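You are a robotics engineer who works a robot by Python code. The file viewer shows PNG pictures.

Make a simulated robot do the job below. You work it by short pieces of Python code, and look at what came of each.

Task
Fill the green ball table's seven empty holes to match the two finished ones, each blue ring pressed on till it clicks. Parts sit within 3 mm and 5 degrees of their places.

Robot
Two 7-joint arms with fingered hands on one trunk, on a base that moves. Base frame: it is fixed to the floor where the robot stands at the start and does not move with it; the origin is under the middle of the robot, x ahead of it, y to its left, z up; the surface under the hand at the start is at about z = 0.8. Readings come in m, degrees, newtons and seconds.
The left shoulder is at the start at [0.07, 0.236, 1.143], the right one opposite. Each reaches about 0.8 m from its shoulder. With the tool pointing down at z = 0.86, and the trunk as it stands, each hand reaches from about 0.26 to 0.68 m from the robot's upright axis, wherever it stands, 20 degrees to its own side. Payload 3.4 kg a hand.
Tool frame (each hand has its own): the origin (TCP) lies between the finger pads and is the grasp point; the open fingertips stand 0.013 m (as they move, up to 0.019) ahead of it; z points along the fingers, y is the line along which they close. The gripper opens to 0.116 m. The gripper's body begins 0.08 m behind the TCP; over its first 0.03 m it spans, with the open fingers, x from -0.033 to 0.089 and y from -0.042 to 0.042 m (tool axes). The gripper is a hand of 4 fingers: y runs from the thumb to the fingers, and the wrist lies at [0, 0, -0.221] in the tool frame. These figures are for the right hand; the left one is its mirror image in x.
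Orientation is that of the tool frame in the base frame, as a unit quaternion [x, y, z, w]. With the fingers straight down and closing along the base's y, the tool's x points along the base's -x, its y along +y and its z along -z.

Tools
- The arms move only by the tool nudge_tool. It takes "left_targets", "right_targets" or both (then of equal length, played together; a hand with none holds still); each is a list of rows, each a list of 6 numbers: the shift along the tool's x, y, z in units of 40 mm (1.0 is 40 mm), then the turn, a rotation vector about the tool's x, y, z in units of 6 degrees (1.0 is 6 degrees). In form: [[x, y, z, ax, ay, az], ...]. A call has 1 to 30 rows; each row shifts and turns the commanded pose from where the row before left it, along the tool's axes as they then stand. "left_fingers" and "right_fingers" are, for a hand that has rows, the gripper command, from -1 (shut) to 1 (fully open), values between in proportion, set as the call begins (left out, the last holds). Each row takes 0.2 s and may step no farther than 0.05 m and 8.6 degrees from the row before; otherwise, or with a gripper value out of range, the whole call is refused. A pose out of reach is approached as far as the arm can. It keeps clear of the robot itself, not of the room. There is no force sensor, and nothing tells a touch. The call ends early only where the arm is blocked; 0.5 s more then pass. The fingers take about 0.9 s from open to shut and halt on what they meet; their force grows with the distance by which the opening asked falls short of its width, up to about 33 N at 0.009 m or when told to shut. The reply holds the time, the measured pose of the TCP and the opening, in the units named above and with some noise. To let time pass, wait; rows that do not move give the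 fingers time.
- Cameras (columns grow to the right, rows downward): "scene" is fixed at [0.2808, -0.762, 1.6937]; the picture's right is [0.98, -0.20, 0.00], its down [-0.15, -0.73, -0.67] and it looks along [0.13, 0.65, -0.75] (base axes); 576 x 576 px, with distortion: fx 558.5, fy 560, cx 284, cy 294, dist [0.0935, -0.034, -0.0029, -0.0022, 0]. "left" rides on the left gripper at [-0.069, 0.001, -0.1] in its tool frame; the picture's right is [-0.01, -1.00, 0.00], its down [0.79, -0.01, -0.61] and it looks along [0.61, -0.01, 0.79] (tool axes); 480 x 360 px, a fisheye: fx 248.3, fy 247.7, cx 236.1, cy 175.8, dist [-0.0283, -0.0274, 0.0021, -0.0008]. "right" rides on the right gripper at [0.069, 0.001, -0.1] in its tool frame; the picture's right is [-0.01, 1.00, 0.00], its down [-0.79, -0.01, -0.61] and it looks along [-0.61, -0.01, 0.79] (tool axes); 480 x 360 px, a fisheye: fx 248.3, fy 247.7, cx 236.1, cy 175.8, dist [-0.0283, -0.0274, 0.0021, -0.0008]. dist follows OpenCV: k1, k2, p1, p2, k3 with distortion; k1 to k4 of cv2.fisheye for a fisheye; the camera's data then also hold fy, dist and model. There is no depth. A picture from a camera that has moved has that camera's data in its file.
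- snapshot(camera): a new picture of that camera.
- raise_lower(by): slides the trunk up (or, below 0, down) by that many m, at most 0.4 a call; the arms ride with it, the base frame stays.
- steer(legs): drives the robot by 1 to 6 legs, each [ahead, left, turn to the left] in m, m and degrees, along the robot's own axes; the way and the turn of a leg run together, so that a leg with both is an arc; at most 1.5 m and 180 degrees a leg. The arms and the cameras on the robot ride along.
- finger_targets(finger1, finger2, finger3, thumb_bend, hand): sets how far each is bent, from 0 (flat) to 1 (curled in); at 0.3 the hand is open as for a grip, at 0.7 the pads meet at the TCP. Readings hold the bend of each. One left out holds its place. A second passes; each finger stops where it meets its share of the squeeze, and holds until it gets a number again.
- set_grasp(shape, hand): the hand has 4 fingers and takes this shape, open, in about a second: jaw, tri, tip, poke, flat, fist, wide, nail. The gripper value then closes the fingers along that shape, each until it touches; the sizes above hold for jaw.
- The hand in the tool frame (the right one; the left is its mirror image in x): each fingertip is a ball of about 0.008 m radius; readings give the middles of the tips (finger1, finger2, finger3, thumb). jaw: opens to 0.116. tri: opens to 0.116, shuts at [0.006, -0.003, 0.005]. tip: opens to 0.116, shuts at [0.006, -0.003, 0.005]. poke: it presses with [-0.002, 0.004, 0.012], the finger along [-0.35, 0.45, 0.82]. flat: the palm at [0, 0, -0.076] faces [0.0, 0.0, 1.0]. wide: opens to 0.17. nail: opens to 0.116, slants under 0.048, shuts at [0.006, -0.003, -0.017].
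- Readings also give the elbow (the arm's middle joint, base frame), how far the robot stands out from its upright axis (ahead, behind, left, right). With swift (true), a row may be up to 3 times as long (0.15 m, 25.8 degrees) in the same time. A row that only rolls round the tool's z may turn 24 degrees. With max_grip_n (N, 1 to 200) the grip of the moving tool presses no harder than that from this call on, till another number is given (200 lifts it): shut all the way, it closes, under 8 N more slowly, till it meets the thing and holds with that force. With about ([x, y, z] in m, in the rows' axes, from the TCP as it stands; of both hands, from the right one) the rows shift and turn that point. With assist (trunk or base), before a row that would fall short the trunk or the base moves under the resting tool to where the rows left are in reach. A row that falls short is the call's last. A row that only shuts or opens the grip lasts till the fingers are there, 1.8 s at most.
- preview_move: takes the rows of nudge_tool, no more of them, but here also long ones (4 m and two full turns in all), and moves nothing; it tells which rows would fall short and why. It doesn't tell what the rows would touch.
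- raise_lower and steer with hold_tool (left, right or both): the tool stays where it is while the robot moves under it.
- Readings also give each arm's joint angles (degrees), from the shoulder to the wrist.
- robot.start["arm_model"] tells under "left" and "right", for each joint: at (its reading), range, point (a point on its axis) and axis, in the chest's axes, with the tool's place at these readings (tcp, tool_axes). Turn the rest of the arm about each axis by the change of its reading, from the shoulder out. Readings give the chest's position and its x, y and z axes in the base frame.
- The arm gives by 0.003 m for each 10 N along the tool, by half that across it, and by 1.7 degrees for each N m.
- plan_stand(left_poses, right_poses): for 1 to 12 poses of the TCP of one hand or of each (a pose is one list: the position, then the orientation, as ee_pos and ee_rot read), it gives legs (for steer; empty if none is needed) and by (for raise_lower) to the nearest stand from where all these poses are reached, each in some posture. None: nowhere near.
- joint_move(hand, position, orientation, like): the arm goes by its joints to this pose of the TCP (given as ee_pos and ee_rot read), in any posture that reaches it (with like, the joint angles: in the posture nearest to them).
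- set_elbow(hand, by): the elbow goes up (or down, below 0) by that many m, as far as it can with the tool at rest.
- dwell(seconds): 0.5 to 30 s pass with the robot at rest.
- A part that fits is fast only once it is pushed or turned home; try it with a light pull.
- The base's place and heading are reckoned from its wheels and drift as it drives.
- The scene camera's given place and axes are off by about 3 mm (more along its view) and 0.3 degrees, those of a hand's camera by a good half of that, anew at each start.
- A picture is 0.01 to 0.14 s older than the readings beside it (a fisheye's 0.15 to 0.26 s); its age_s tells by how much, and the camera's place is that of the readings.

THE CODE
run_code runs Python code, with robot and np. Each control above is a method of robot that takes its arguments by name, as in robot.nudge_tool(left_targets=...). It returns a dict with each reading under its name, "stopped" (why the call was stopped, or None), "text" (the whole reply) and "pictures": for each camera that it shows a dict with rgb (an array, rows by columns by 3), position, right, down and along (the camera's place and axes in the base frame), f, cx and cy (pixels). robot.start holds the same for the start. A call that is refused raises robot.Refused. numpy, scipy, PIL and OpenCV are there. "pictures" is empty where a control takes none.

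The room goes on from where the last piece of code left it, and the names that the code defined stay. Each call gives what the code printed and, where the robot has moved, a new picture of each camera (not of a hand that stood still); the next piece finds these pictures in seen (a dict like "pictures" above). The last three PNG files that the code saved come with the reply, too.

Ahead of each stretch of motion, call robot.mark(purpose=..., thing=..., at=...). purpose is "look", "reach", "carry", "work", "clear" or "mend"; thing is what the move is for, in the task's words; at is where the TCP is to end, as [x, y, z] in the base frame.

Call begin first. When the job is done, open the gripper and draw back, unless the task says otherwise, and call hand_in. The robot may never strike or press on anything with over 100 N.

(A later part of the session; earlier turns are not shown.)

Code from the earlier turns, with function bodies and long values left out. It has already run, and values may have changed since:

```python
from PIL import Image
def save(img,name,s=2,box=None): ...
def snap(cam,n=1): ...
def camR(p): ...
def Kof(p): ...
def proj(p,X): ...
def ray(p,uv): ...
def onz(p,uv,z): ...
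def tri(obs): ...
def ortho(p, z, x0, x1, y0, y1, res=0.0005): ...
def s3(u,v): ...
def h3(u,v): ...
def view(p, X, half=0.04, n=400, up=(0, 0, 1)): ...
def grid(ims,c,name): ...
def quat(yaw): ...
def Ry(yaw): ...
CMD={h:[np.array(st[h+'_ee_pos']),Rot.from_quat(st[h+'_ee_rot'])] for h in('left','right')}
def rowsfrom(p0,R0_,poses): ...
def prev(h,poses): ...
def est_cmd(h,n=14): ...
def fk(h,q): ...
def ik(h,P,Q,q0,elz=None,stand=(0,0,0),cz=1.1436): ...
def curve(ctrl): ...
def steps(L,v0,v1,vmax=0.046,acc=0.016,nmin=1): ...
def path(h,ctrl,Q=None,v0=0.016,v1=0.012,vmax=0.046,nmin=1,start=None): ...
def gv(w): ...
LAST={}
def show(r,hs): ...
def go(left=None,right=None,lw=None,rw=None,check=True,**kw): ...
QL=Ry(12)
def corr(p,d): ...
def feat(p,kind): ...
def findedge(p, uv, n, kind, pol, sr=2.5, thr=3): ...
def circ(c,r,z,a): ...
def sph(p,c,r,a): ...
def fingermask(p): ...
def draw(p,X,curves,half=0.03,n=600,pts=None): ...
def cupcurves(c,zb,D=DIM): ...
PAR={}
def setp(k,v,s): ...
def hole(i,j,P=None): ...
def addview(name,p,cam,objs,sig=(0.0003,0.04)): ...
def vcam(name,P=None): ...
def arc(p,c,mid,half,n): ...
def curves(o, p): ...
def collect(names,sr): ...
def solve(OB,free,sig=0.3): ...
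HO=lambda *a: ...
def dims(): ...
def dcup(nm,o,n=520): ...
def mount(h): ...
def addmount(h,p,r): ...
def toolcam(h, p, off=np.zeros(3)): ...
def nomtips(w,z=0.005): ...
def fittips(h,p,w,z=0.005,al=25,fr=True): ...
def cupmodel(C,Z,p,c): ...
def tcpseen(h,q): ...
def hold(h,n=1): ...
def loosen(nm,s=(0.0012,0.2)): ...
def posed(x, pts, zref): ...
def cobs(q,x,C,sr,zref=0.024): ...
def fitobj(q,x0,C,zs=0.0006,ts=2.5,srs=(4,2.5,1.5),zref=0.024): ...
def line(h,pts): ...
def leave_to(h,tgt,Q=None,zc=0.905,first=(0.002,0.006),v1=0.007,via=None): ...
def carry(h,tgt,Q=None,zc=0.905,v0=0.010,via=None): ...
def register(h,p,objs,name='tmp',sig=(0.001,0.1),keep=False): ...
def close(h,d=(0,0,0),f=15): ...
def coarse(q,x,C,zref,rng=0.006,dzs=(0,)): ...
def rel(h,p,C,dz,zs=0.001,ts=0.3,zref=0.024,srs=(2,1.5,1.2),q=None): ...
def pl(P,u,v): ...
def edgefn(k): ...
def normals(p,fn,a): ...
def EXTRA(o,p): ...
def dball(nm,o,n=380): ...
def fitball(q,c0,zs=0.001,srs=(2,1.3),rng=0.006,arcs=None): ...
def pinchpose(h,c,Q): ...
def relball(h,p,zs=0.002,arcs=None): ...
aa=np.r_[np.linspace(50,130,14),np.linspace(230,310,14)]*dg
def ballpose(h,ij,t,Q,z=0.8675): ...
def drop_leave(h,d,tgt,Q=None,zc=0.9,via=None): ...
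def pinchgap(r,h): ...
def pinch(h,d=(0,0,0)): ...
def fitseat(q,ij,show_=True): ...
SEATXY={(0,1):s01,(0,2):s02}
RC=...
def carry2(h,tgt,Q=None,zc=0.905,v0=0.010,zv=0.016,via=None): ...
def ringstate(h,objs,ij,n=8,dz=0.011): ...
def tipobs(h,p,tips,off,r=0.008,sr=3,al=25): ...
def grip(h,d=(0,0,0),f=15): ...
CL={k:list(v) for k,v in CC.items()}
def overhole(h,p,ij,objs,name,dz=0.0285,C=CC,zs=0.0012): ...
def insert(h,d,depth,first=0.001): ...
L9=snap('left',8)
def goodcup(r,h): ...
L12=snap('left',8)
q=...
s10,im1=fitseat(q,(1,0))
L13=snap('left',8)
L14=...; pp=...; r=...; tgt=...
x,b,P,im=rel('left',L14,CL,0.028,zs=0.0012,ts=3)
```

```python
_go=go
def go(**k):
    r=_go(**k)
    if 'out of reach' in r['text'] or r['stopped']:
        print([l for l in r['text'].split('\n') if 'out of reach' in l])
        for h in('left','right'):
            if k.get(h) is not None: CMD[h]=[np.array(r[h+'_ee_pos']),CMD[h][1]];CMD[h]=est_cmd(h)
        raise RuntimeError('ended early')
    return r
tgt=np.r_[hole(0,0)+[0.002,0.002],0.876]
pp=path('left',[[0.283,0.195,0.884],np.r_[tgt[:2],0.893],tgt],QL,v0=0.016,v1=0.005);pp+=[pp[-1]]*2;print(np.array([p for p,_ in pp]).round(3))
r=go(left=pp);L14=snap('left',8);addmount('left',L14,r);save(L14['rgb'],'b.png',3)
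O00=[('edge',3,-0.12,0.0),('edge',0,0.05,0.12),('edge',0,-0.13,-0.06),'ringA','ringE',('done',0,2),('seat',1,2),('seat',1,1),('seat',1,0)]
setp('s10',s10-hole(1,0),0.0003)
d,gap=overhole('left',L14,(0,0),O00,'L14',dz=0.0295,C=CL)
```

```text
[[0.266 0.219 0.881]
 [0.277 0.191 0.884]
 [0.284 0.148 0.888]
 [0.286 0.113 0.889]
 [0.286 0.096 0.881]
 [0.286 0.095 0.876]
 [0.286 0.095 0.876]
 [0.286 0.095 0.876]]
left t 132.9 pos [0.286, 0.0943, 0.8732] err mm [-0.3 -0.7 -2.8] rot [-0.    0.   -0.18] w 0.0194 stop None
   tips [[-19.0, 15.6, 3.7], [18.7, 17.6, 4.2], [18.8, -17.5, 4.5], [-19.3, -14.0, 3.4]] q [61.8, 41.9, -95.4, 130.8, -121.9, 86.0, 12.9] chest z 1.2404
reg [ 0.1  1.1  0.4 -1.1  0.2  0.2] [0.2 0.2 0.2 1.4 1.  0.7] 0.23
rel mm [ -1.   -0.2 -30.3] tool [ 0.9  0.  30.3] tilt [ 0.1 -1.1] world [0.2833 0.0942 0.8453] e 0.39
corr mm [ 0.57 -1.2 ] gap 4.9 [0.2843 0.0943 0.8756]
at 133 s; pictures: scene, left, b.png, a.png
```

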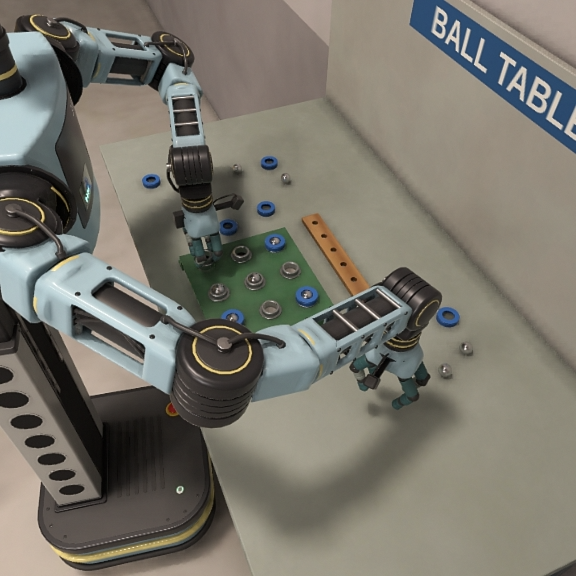

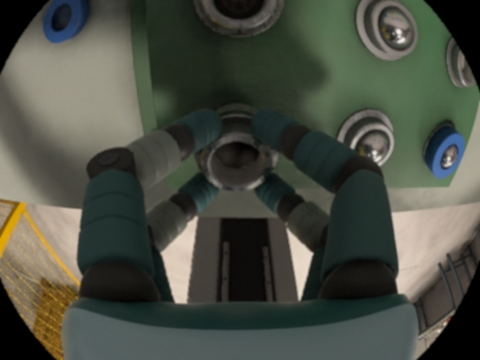

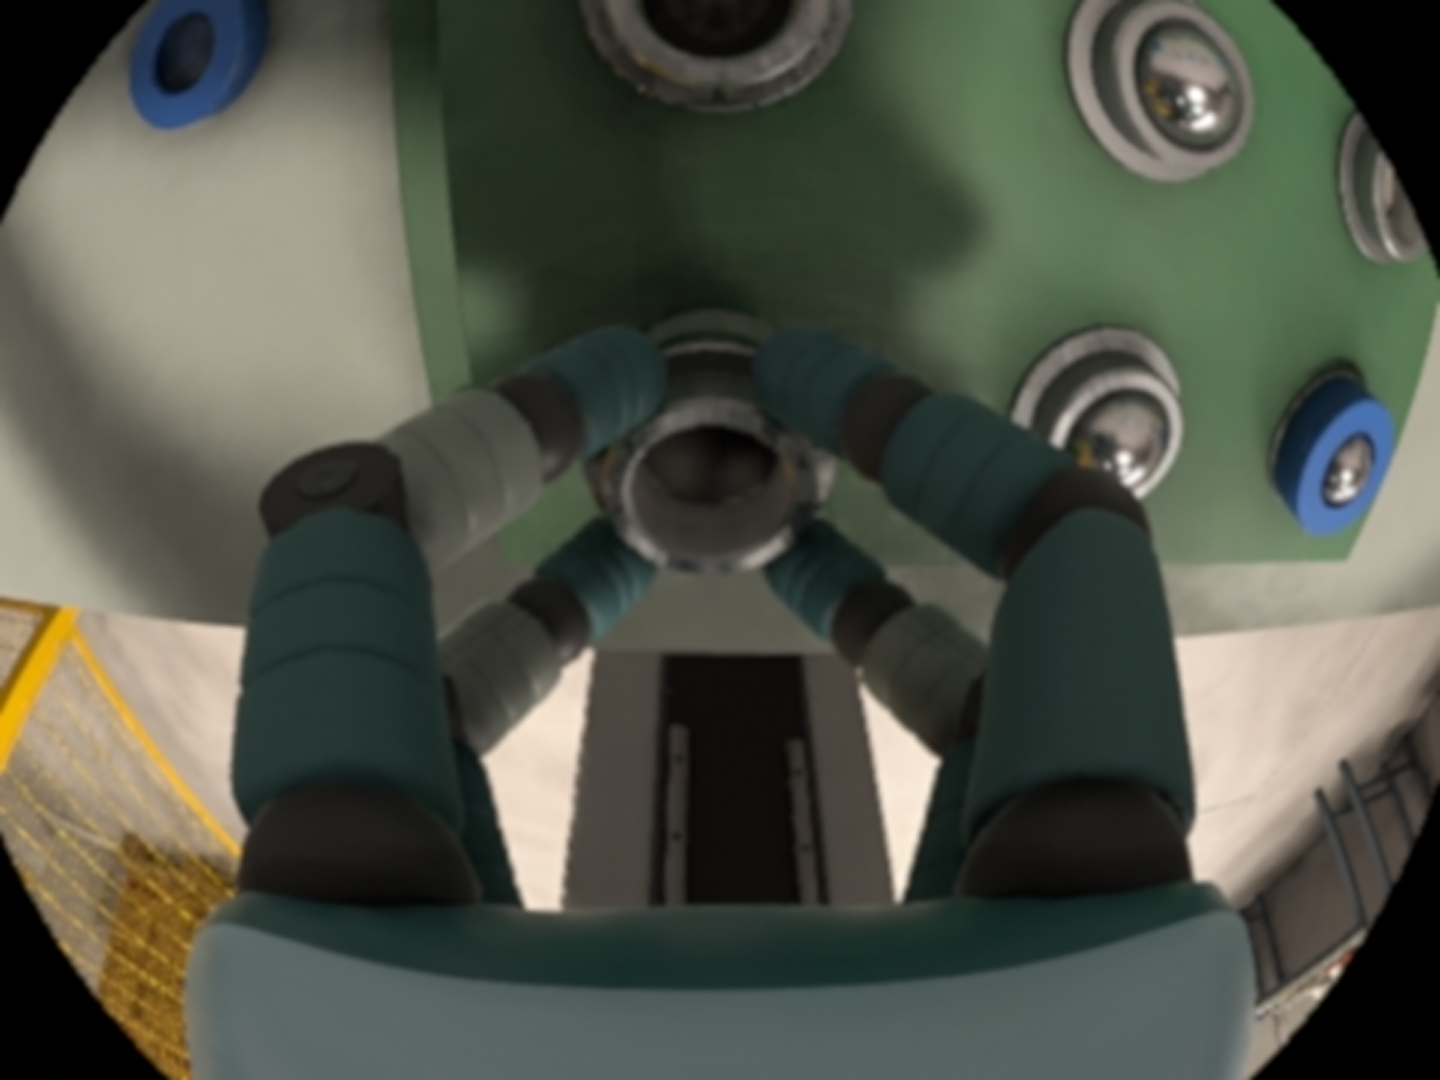

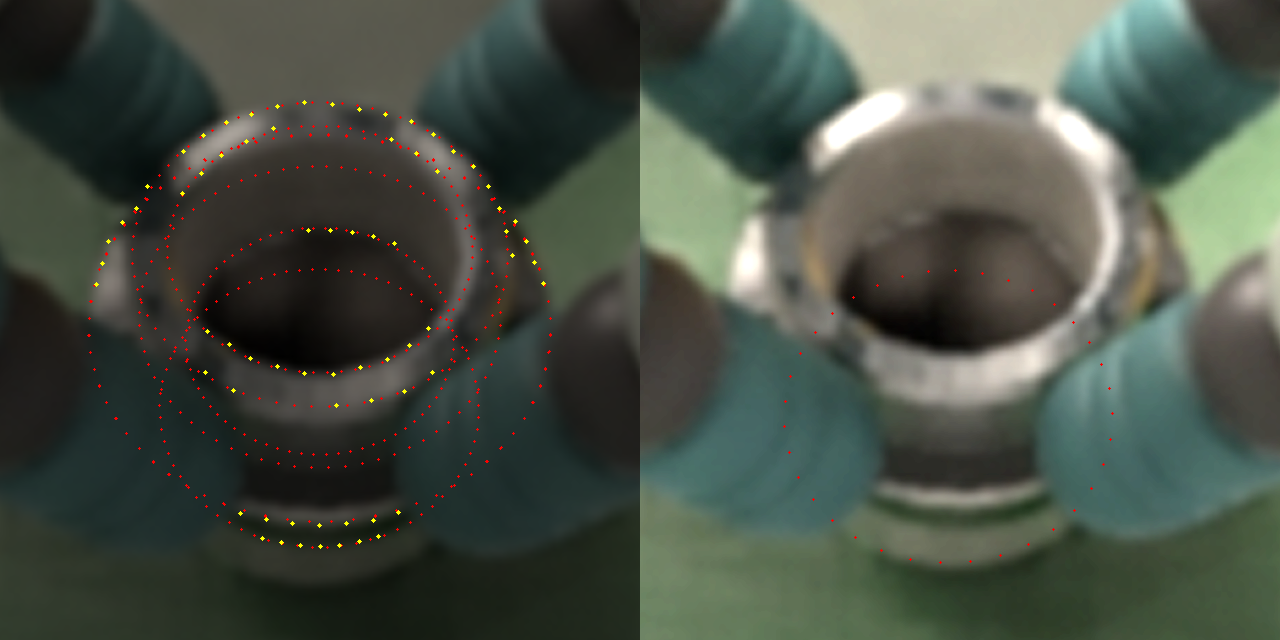

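```python
r=insert('left',[0.0008,-0.0011],gap+0.0165,0.001)
L15=snap('left',3);save(L15['rgb'],'a.png',5,(120,60,360,260))
```

```text
left t 134.3 pos [0.287, 0.0935, 0.8533] err mm [-0.1 -0.4 -1.3] rot [-0.    0.   -0.18] w 0.0194 stop None
   tips [[-19.0, 15.6, 3.7], [18.7, 17.6, 4.2], [18.8, -17.5, 4.5], [-19.3, -14.0, 3.4]] q [60.0, 41.3, -97.0, 128.2, -124.6, 83.8, 12.1] chest z 1.2405
at 134 s; pictures: scene, left, a.png
```

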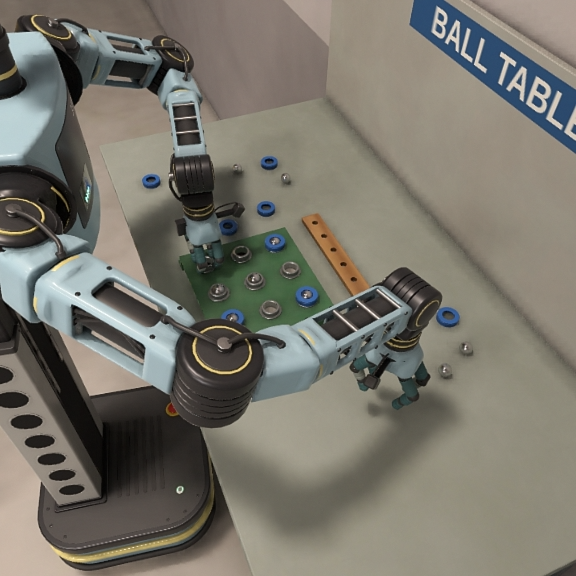

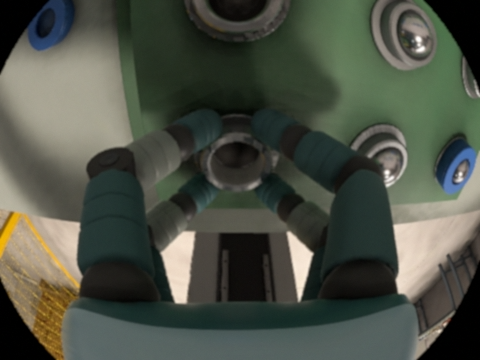

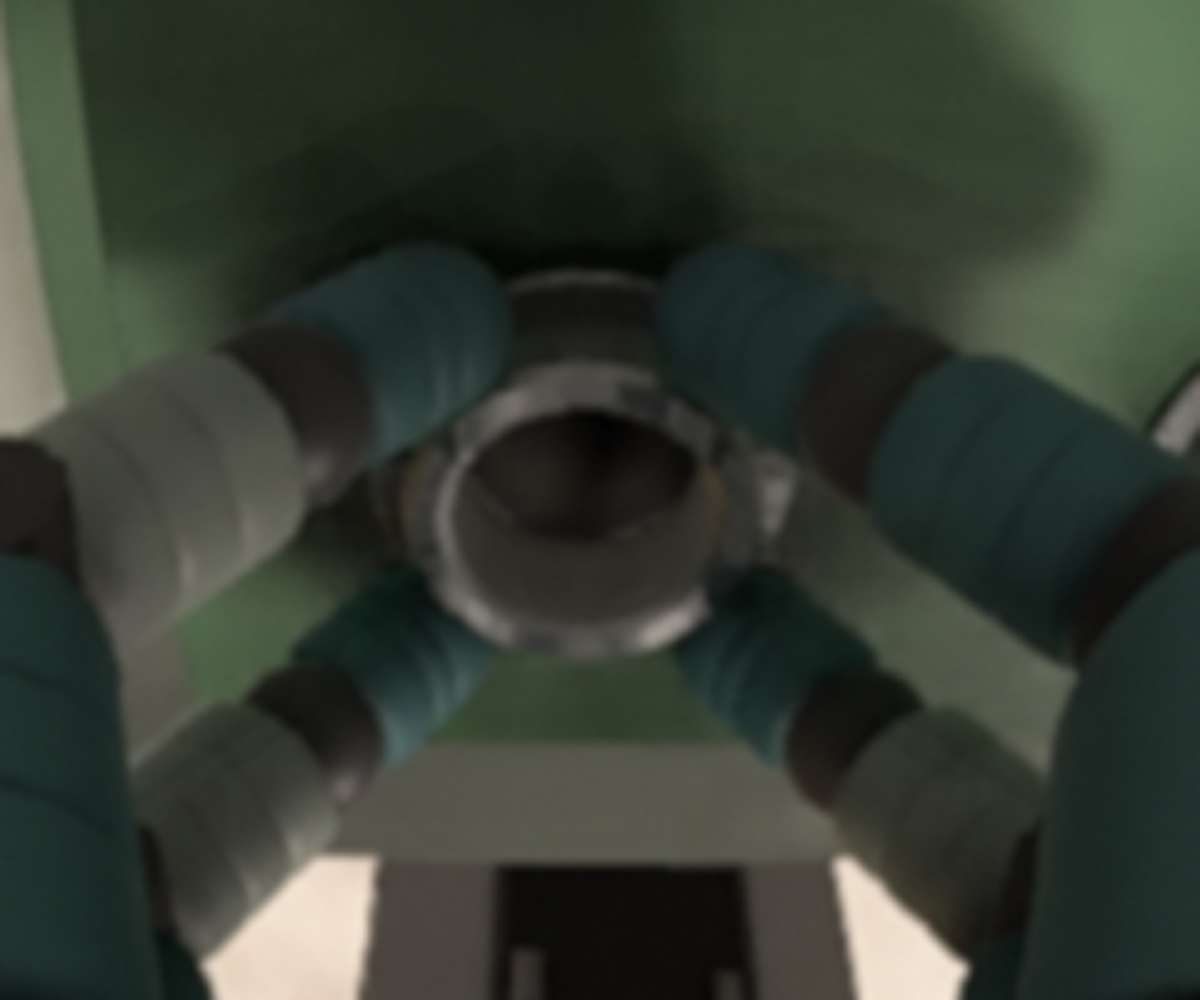

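```python
q=register('left',L9,['ringB','ringA','ringD','cupB'])
c,im=fitball(q,np.r_[PAR['ball1'],PAR['zb']+PAR['rb']],zs=0.0002,rng=0.009);print(c,PAR['ball1']);Image.fromarray(im).save('b.png')
P,Q=tcpseen('left',q);print('offset there',np.r_[PAR['cupB']+[0.0022,0.0016],0.8282]-P)
```

```text
reg [-0.5  1.6  0.2 -0.5  0.2 -0.5] [0.3 0.2 0.2 1.6 1.5 1. ] 0.37
[0.4049 0.4595 0.8144] [0.4029 0.4547]
offset there [ 0.0019  0.0014 -0.0006]
at 134 s; pictures: b.png
```

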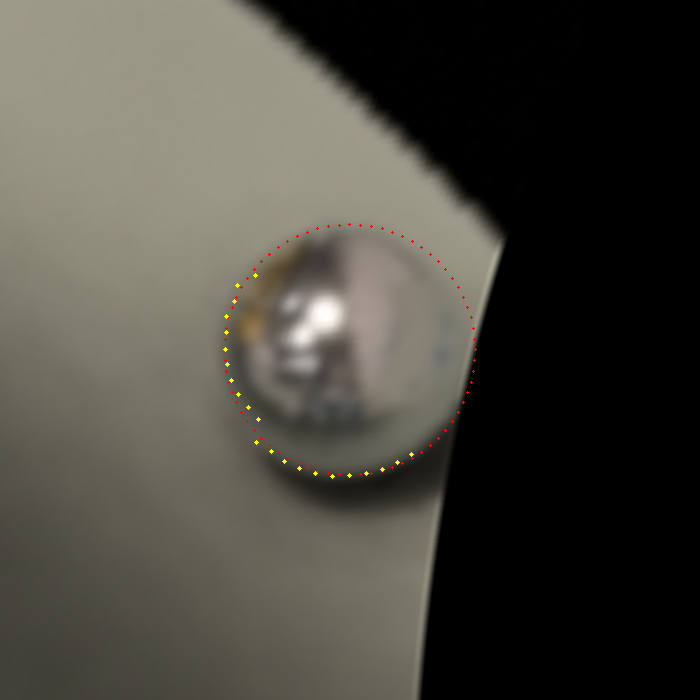

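```python
PAR['ball1']=c[:2].copy()
tgt=pinchpose('left',np.r_[PAR['ball1'],PAR['zb'][0]+0.0122],QL)+[0.0026,0.0012,0]
robot.mark(purpose='reach',thing='ball',at=tgt.tolist())
pp=leave_to('left',tgt,QL,zc=0.89,v1=0.006);r=go(left=pp+[pp[-1]],lw=0.042)
L16=snap('left',8);addmount('left',L16,r);t,c,im=relball('left',L16);Image.fromarray(im).save('a.png');S6=snap('scene',6);save(S6['rgb'],'b.png',6,(170,210,350,380))
```

```text
left t 138.5 pos [0.3887, 0.4565, 0.8181] err mm [-0.2 -0.2 -1. ] rot [-0.11 -0.01 -0.18] w 0.0419 stop None
   tips [[-19.3, 28.3, 4.4], [18.5, 28.6, 5.6], [19.0, -29.2, 4.4], [-18.5, -29.2, 5.3]] q [58.4, 80.3, -91.4, 94.0, -98.5, 58.0, -62.0] chest z 1.2447
ball in tool mm [-18.4  -0.3   2.7] world [0.406  0.4592 0.8156]
at 138 s; pictures: scene, left, a.png, b.png
```

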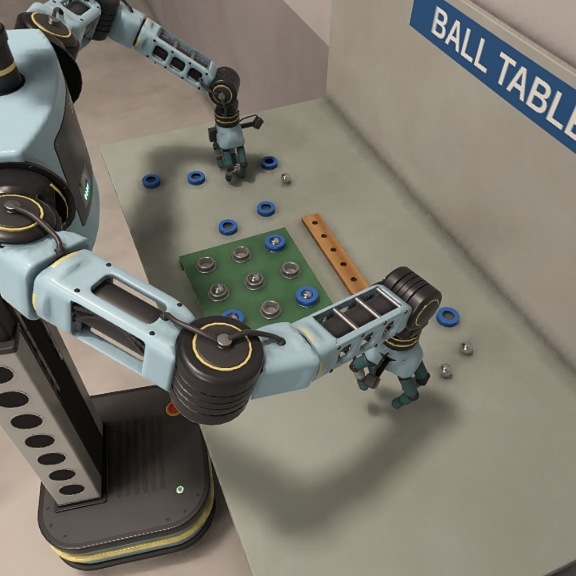

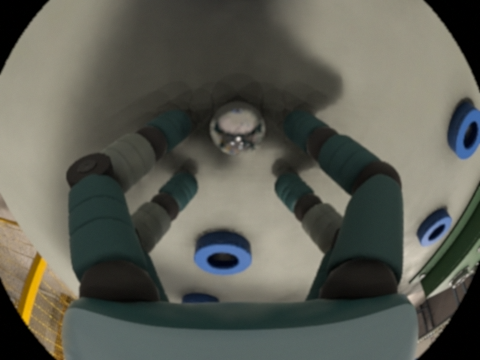

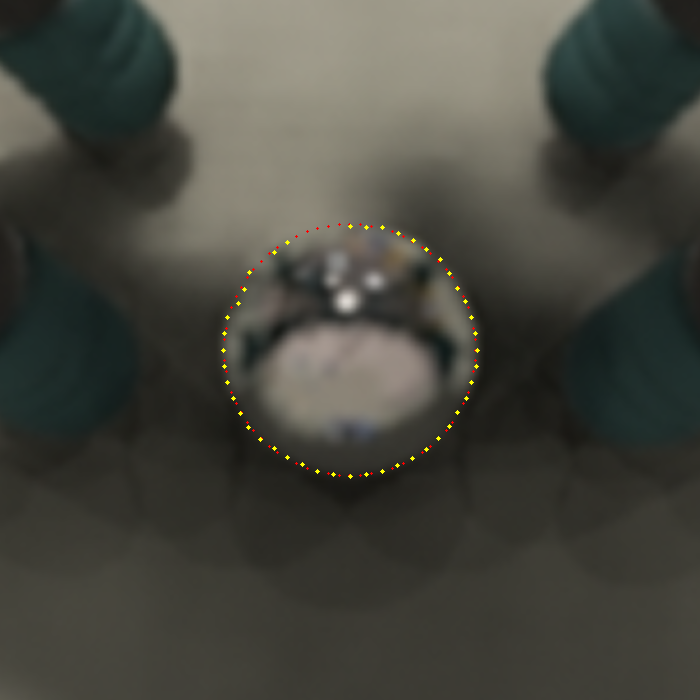

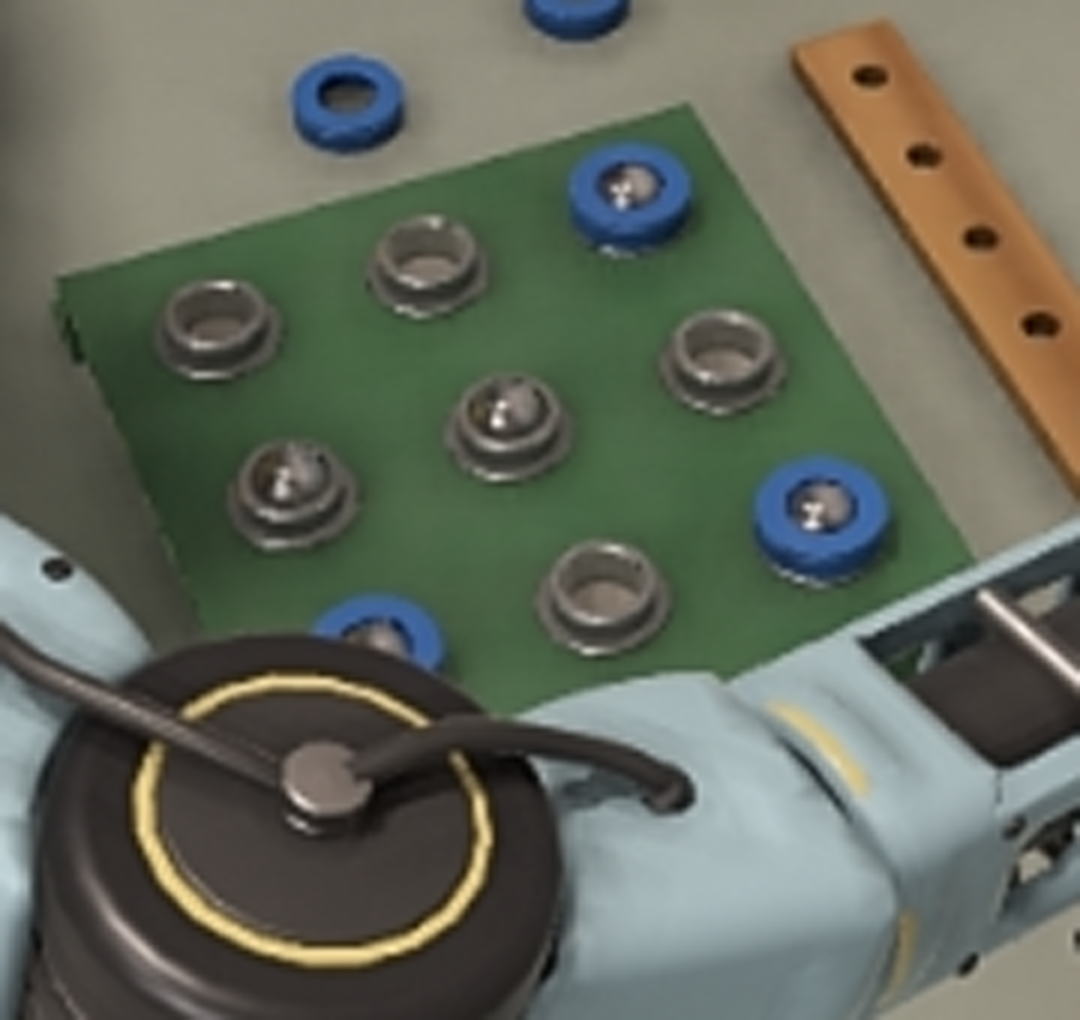

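```python
def pinchmid(r,h): t=np.array(r[h+'_fingertips']);return (t[0]+t[3])/2
r=pinch('left');g=pinchgap(r,'left');print(g)
L17=snap('left',4);t,c,im=relball('left',L17,arcs=aa)
if 0.034<g<0.0378:
    tgt=ballpose('left',(0,0),(t[0],0.75*(t[1]+pinchmid(r,'left')[1])/2),QL,z=0.8666)+[0.0022,0.0008,0]
    robot.mark(purpose='carry',thing='ball',at=tgt.tolist())
    pp=carry('left',tgt,zc=0.893,v0=0.008);r=go(left=pp+[pp[-1]])
    L18=snap('left',6);t,c,im=relball('left',L18,arcs=aa);save(L18['rgb'],'a.png',3)
    q=register('left',L18,[('edge',3,-0.12,-0.02),('edge',0,0.05,0.12),('edge',0,-0.13,-0.06),'ringA','ringE',('done',0,2),('seat',1,1),('seat',1,0)]);P,Q=tcpseen('left',q);c=P+Q.apply(t)
    s00,im1=fitseat(q,(0,0));s01b,im2=fitseat(q,(0,1));print(c,(s00-c[:2])*1000,CMD['left'][0]-P);grid([im1,im2],2,'b.png')
```

```text
left t 140.2 pos [0.3886, 0.4563, 0.8182] err mm [-0.3 -0.4 -0.9] rot [-0.11 -0.01 -0.18] w 0.0157 stop None
   tips [[-19.6, 21.5, 5.1], [19.2, 7.1, 5.2], [19.2, -9.1, 3.0], [-18.7, -19.3, 5.1]] q [58.4, 80.3, -91.3, 94.0, -98.5, 58.0, -61.9] chest z 1.2447
left t 140.7 pos [0.3888, 0.4561, 0.8183] err mm [-0.1 -0.6 -0.8] rot [-0.11 -0.01 -0.18] w 0.0111 stop None
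   tips [[-19.6, 21.5, 5.1], [19.4, 6.0, 5.0], [19.6, -6.3, 4.0], [-19.4, -15.6, 4.6]] q [58.4, 80.3, -91.3, 94.1, -98.5, 58.0, -61.9] chest z 1.2447
0.037099999999999994
ball in tool mm [-18.9   1.7   2.7] world [0.406  0.4609 0.8158]
left t 144.3 pos [0.2687, 0.087, 0.8675] err mm [ 0.3 -1.1  0.9] rot [-0.    0.   -0.18] w 0.0132 stop None
   tips [[-18.5, 20.2, 4.1], [19.1, 3.6, 3.8], [19.1, -6.0, 3.3], [-18.5, -16.2, 3.7]] q [59.5, 40.0, -96.8, 131.6, -125.2, 86.5, 16.0] chest z 1.2407
ball in tool mm [-17.4   2.    7. ] world [0.2853 0.0922 0.8582]
reg [ 1.4  1.8  0.5 -0.8  0.8  0.6] [0.3 0.3 0.2 1.6 1.4 1.5] 0.14
seat (0, 0) [ 1.6  -0.12] 0.54
seat (0, 1) [ 1.14 -0.42] 0.35
[0.2838 0.0903 0.8589] [2.0966 2.5279] [0.0012 0.0033 0.0007]
at 144 s; pictures: scene, left, a.png, b.png
```

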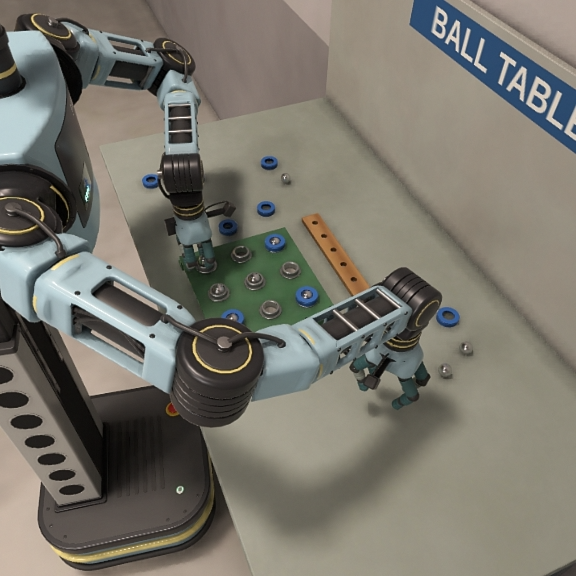

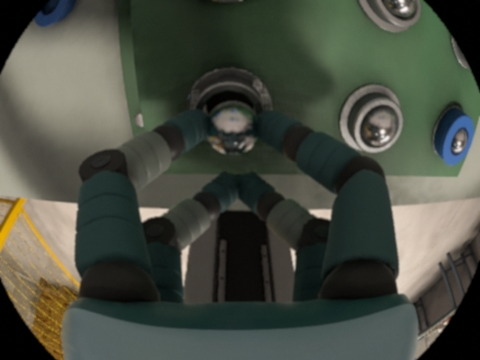

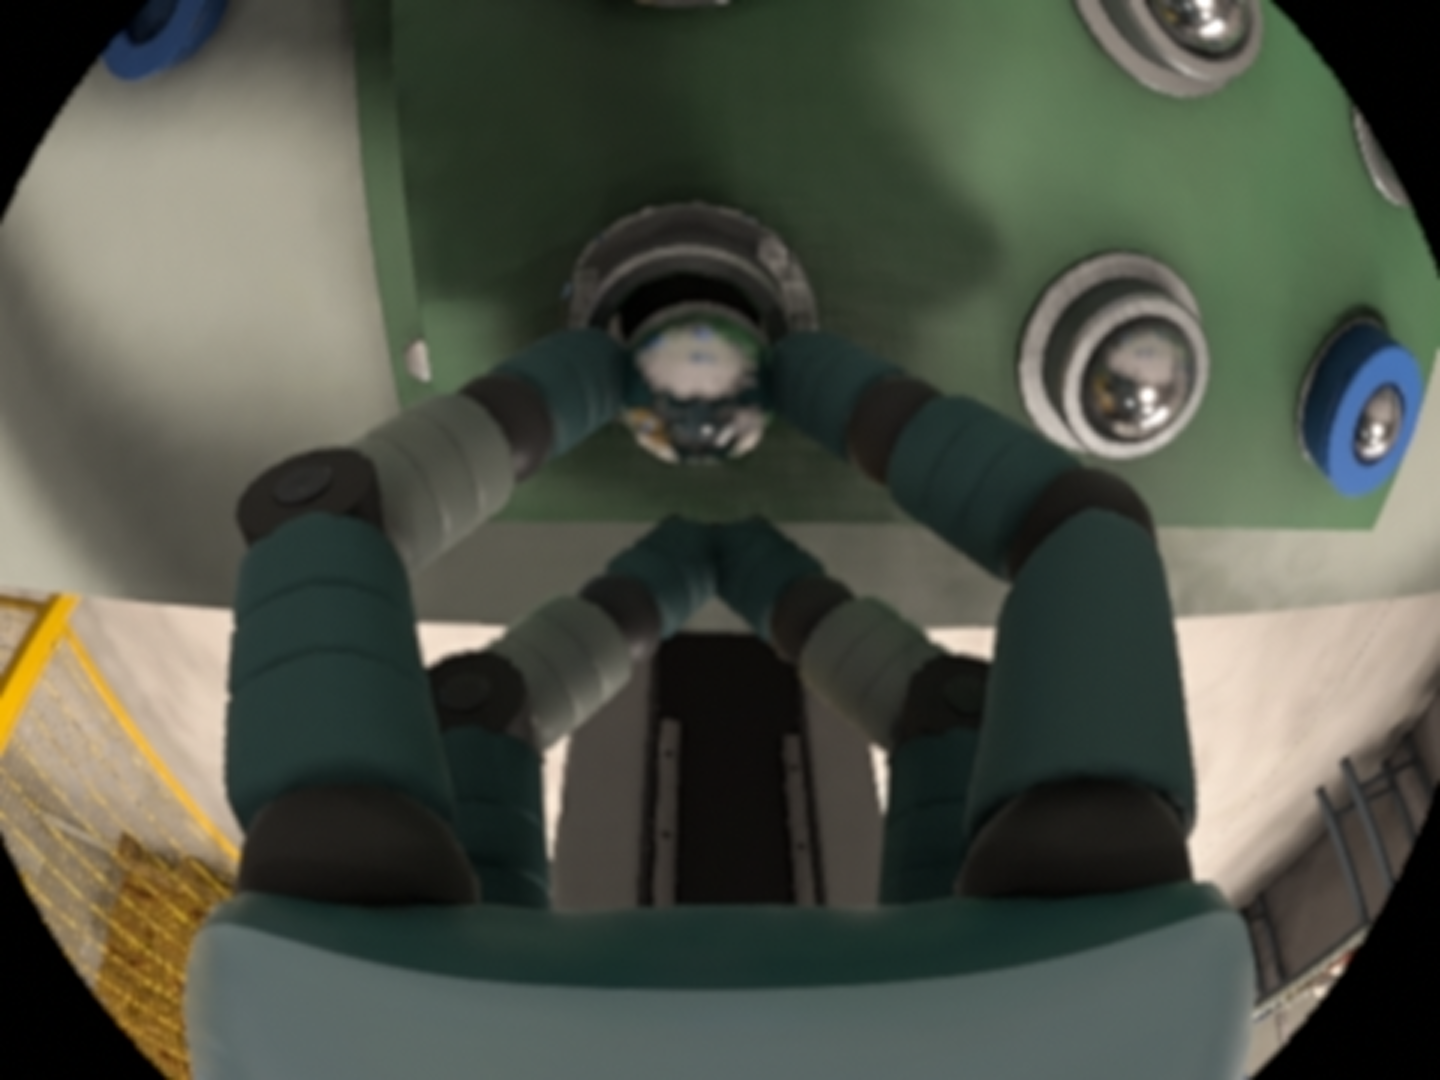

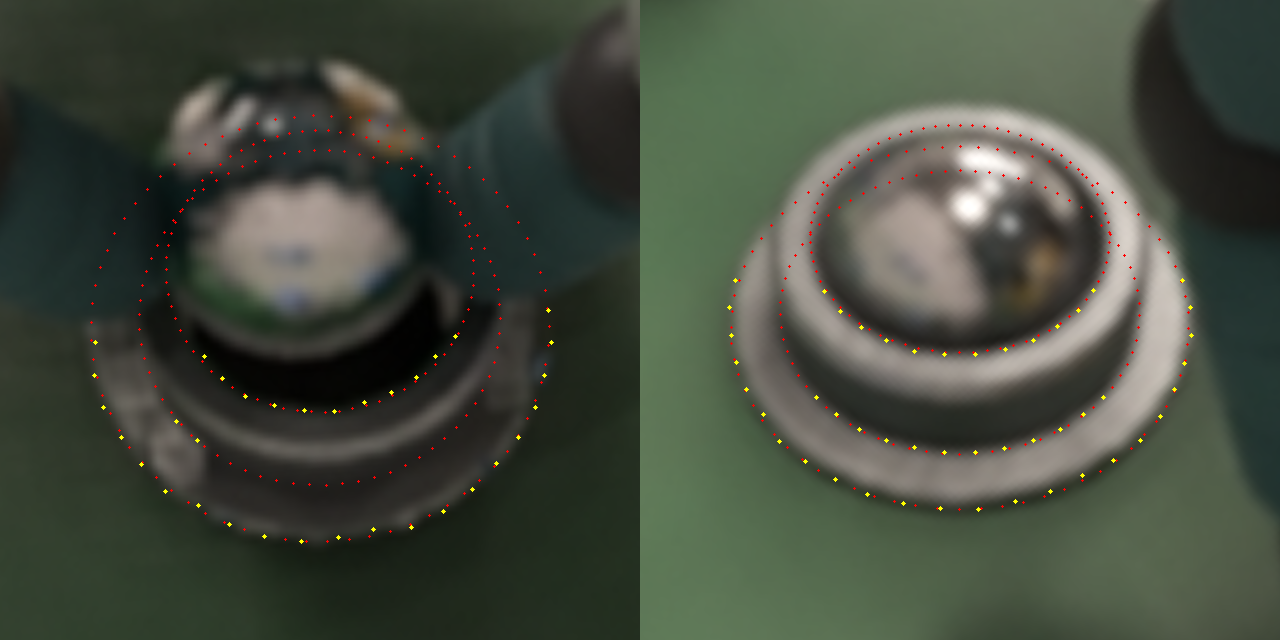

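```python
SEATXY[(0,0)]=s00-[0.0005,0]
tgt=pinchpose('left',np.r_[PAR['ball2'],PAR['zb'][0]+0.0127],QL)+[0.0027,0.0014,0]
robot.mark(purpose='reach',thing='ball',at=tgt.tolist())
r=go(left=drop_leave('left',(0.0005,0.002,-0.0005),tgt,QL,zc=0.895),lw=0.042)
L19=snap('left',8);addmount('left',L19,r);t,c,im=relball('left',L19);Image.fromarray(im).save('a.png');S7=snap('scene',6);save(S7['rgb'],'b.png',6,(170,210,350,380))
```

```text
left t 148.8 pos [0.5065, 0.3932, 0.8182] err mm [ 1.3 -0.4 -1.4] rot [-0.11 -0.01 -0.18] w 0.0413 stop None
   tips [[-19.2, 30.4, 5.1], [19.0, 28.3, 5.5], [19.5, -29.3, 5.4], [-18.7, -30.2, 5.4]] q [62.9, 55.7, -86.8, 71.0, -98.5, 66.8, -61.5] chest z 1.2433
ball in tool mm [-17.3  -0.1   3.2] world [0.5225 0.3963 0.8134]
at 149 s; pictures: scene, left, a.png, b.png
```

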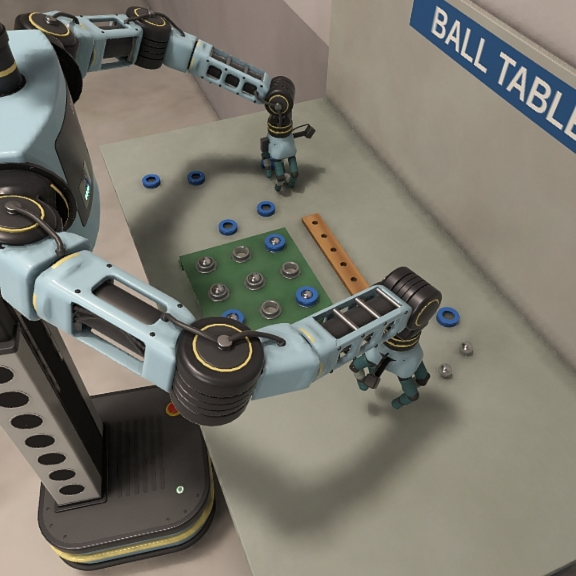

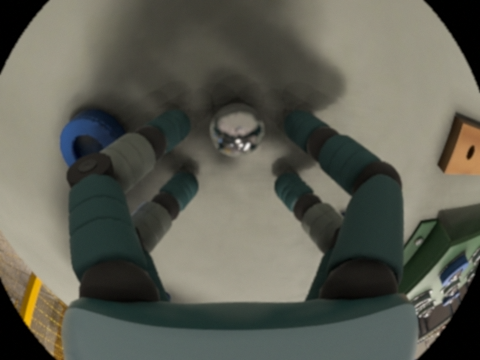

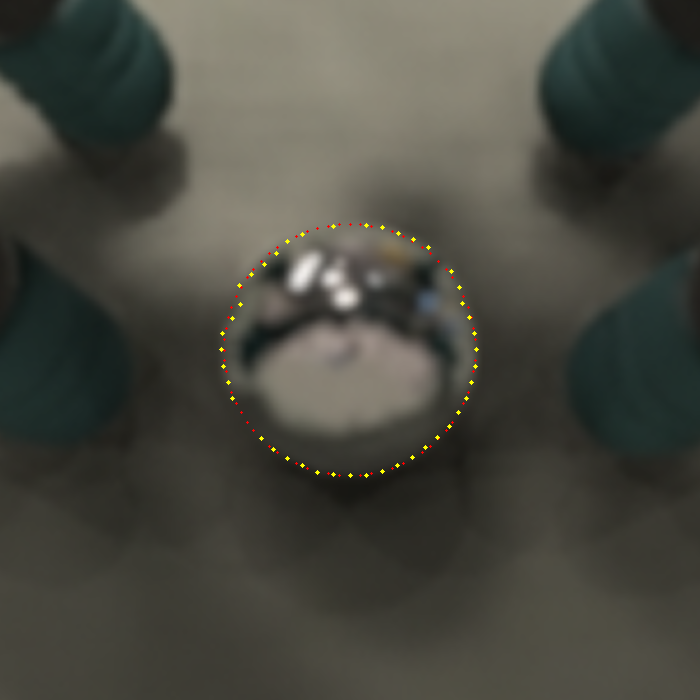

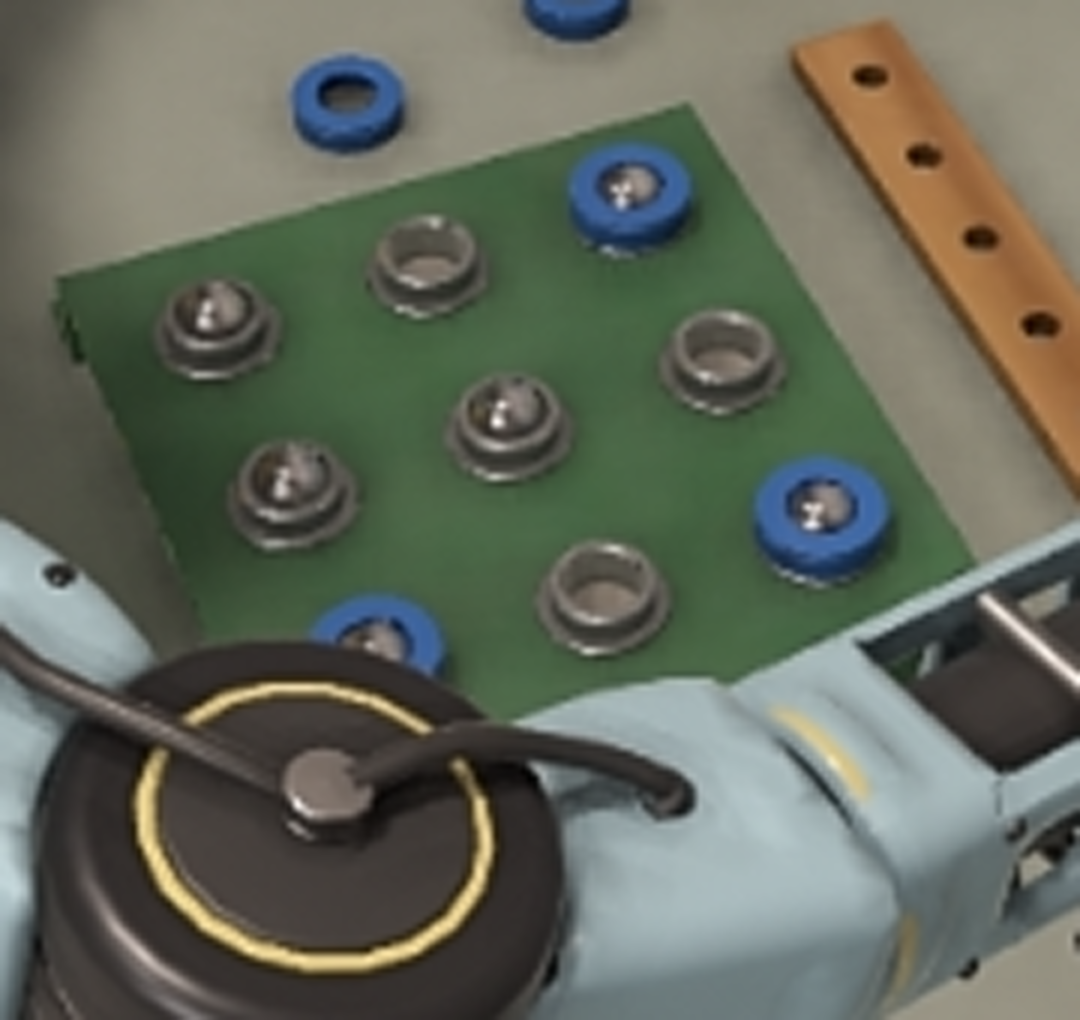

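```python
r=pinch('left',(-0.0017,-0.0004,0.0006));g=pinchgap(r,'left');print(g)
L20=snap('left',4);t,c,im=relball('left',L20,arcs=aa)
if 0.034<g<0.0378:
    m=pinchmid(r,'left');tgt=ballpose('left',(1,0),(m[0],0.8*m[1]),QL,z=0.8666)+[0.002,0.0022,0]
    robot.mark(purpose='carry',thing='ball',at=tgt.tolist())
    pp=carry('left',tgt,zc=0.897,v0=0.008);r=go(left=pp+[pp[-1]])
    L21=snap('left',6);t,c,im=relball('left',L21,zs=0.0007,arcs=aa);save(L21['rgb'],'a.png',3)
    q=register('left',L21,[('edge',3,-0.04,0.07),('edge',0,0.05,0.12),'ringA','ringD','ringE',('done',0,2),('seat',1,2),('seat',1,1),('edge',2,-0.05,0.05)]);P,Q=tcpseen('left',q);c=P+Q.apply(t)
    s10b,im1=fitseat(q,(1,0));s21,im2=fitseat(q,(1,1));print(c,(s10b-c[:2])*1000,CMD['left'][0]-P);grid([im1,im2],2,'b.png')
```

```text
left t 150.2 pos [0.5045, 0.3935, 0.8188] err mm [ 1.   0.3 -1.4] rot [-0.11 -0.01 -0.18] w 0.0146 stop None
   tips [[-19.3, 21.2, 4.9], [19.3, 7.6, 5.2], [18.5, -11.7, 4.9], [-19.3, -18.0, 5.2]] q [63.0, 56.0, -86.8, 71.7, -98.6, 66.9, -61.2] chest z 1.2433
left t 150.7 pos [0.5044, 0.3936, 0.8187] err mm [ 0.9  0.4 -1.5] rot [-0.11 -0.01 -0.18] w 0.0128 stop None
   tips [[-18.2, 20.1, 4.9], [19.5, 5.3, 5.1], [19.6, -6.9, 3.8], [-19.9, -17.4, 3.8]] q [63.0, 56.0, -86.8, 71.6, -98.6, 66.9, -61.2] chest z 1.2433
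0.0375
ball in tool mm [-19.    2.1   4.2] world [0.5225 0.3969 0.8141]
left t 154.1 pos [0.3482, 0.1075, 0.8673] err mm [1.3 0.4 0.7] rot [-0.    0.   -0.18] w 0.0133 stop None
   tips [[-18.2, 20.1, 4.9], [19.3, 4.2, 3.6], [19.6, -6.9, 3.8], [-18.7, -15.7, 3.5]] q [64.8, 42.0, -93.9, 119.8, -116.8, 81.7, 2.2] chest z 1.2423
ball in tool mm [-19.3   1.8   3.4] world [0.3657 0.1123 0.8646]
reg [ 0.6  0.5  1.1 -0.9  1.4 -0.8] [0.2 0.2 0.1 1.1 0.8 0.6] 0.18
seat (1, 0) [0.45 0.97] 0.63
seat (1, 1) [-0.61 -0.45] 0.3
[0.3648 0.1113 0.8641] [-1.522  -1.3923] [ 0.0006  0.0015 -0.0009]
at 154 s; pictures: scene, left, a.png, b.png
```

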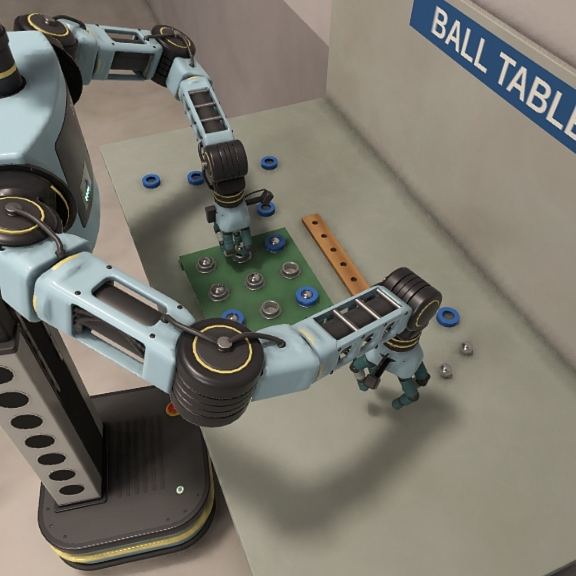

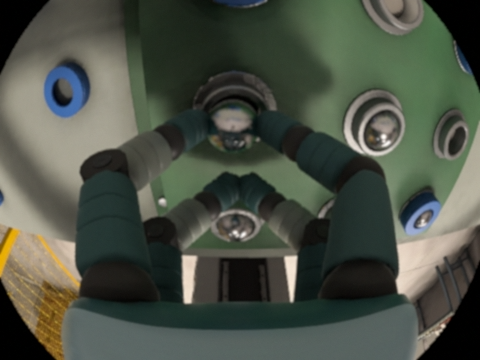

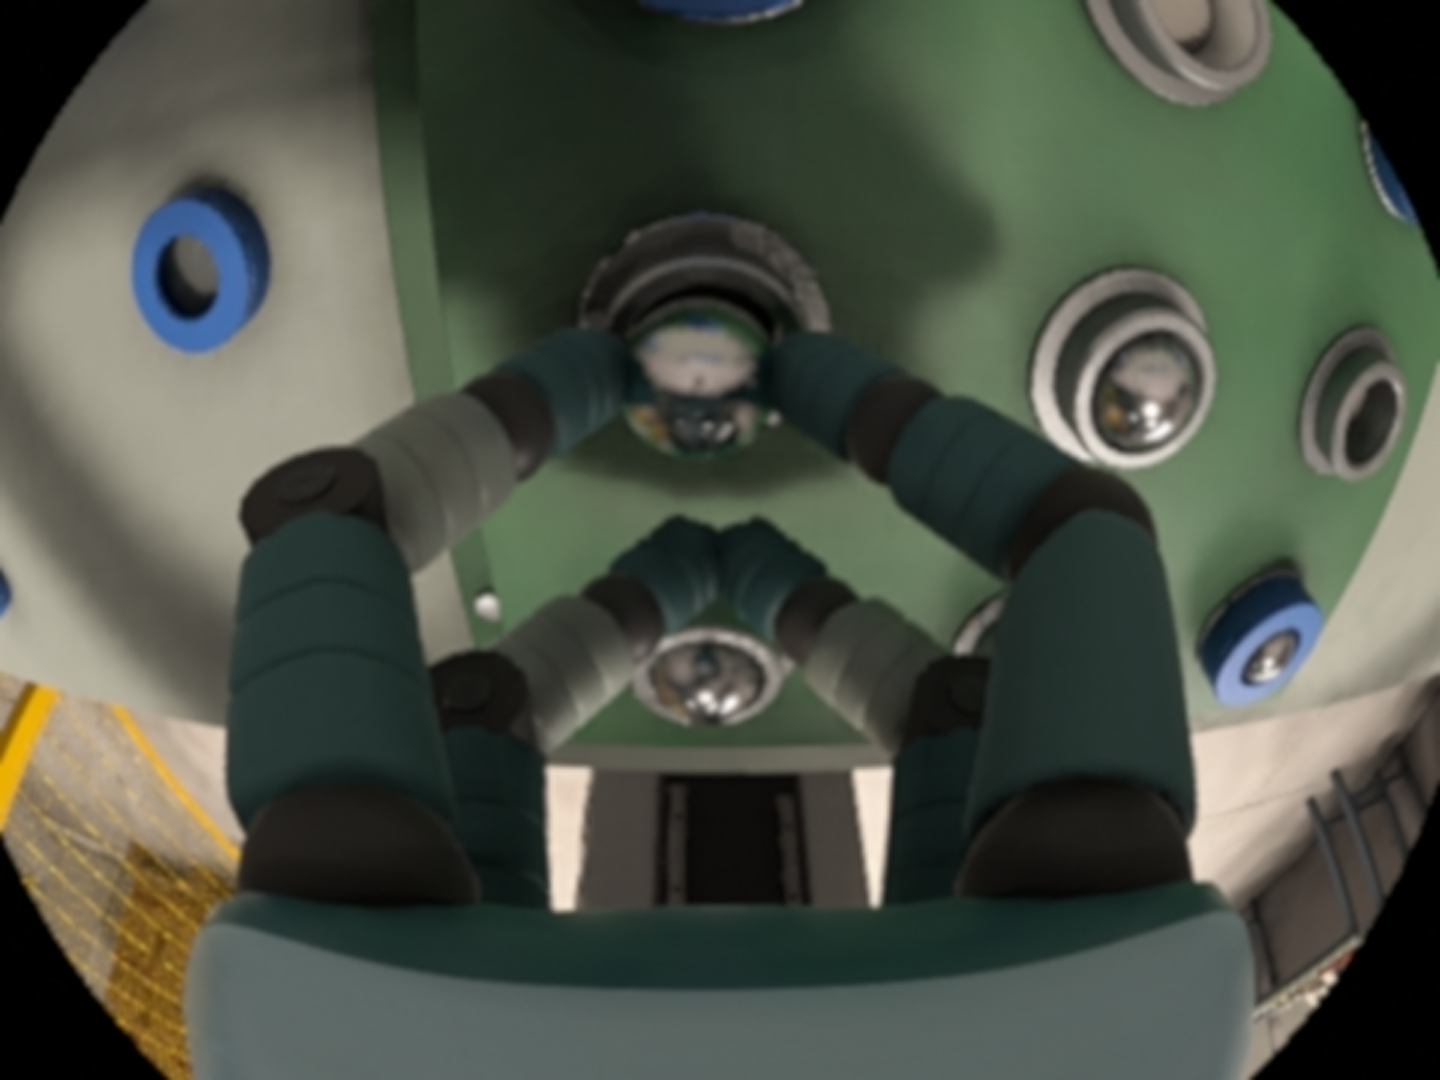

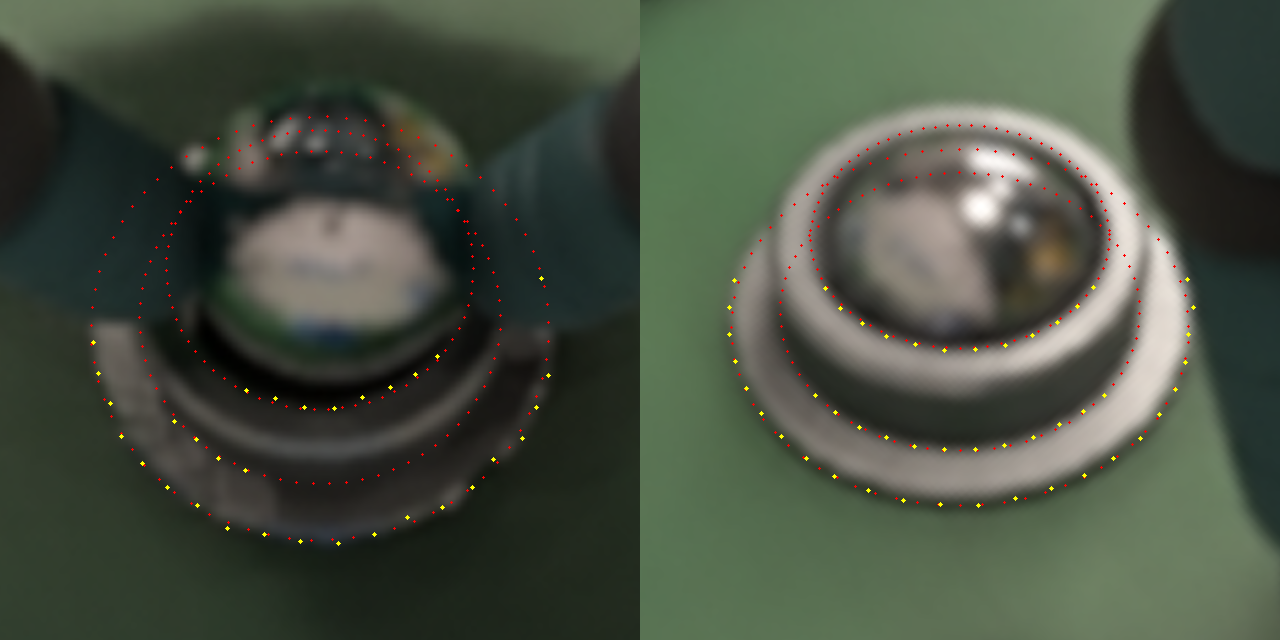

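```python
def shd(h,pp):
    r=LAST['r'];c=np.array(r['chest position']);ax=np.array(r['chest axes']);s=c+np.array([0.0668,0.2354 if h=='left' else -0.2368,0])@ax
    d=[np.linalg.norm(p+[0,0,0.2214]-s) for p,_ in pp];return round(min(d),3),round(max(d),3)
print(prev('left',[((0.35,0.11,0.9),QL),((0.303,0.012,0.9),QL),((0.303,0.012,0.847),QL)])['text'].split('\n')[0])
tgt=np.r_[PAR['ringA']+[0.0012,0.0013],0.8158]
robot.mark(purpose='reach',thing='blue ring',at=tgt.tolist())
pp=drop_leave('left',(-0.0013,-0.0012,-0.0012),tgt,QL,zc=0.885);print(shd('left',pp),np.array([p for p,_ in pp]).round(3))
r=go(left=pp,lw=0.046)
L22=snap('left',8);addmount('left',L22,r);x,b,P,im=rel('left',L22,RC,0.0135,zs=0.0015,zref=0.009);Image.fromarray(im).save('a.png');S8=snap('scene',6);save(S8['rgb'],'b.png',6,(170,210,350,380))
```

```text
every row is in reach
(np.float64(0.312), np.float64(0.347)) [[0.346 0.106 0.865]
 [0.346 0.106 0.865]
 [0.346 0.106 0.873]
 [0.346 0.121 0.882]
 [0.347 0.155 0.885]
 [0.349 0.197 0.884]
 [0.35  0.239 0.875]
 [0.351 0.245 0.842]
 [0.351 0.245 0.821]
 [0.351 0.245 0.816]
 [0.351 0.245 0.816]]
left t 156.6 pos [0.3523, 0.2458, 0.8149] err mm [ 1.7  1.  -0.9] rot [-0.01  0.11 -0.18] w 0.0457 stop None
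   tips [[-18.9, 30.7, 4.4], [18.8, 30.9, 5.1], [19.1, -31.4, 5.2], [-19.4, -31.0, 6.1]] q [58.6, 64.8, -95.2, 118.0, -119.3, 67.7, -18.5] chest z 1.2413
rel mm [ -0.2  -0.7 -15. ] tool [ 0.3 -0.6 15. ] tilt [ 0.1 -0.1] world [0.3508 0.2448 0.7999] e 0.35
at 157 s; pictures: scene, left, a.png, b.png
```

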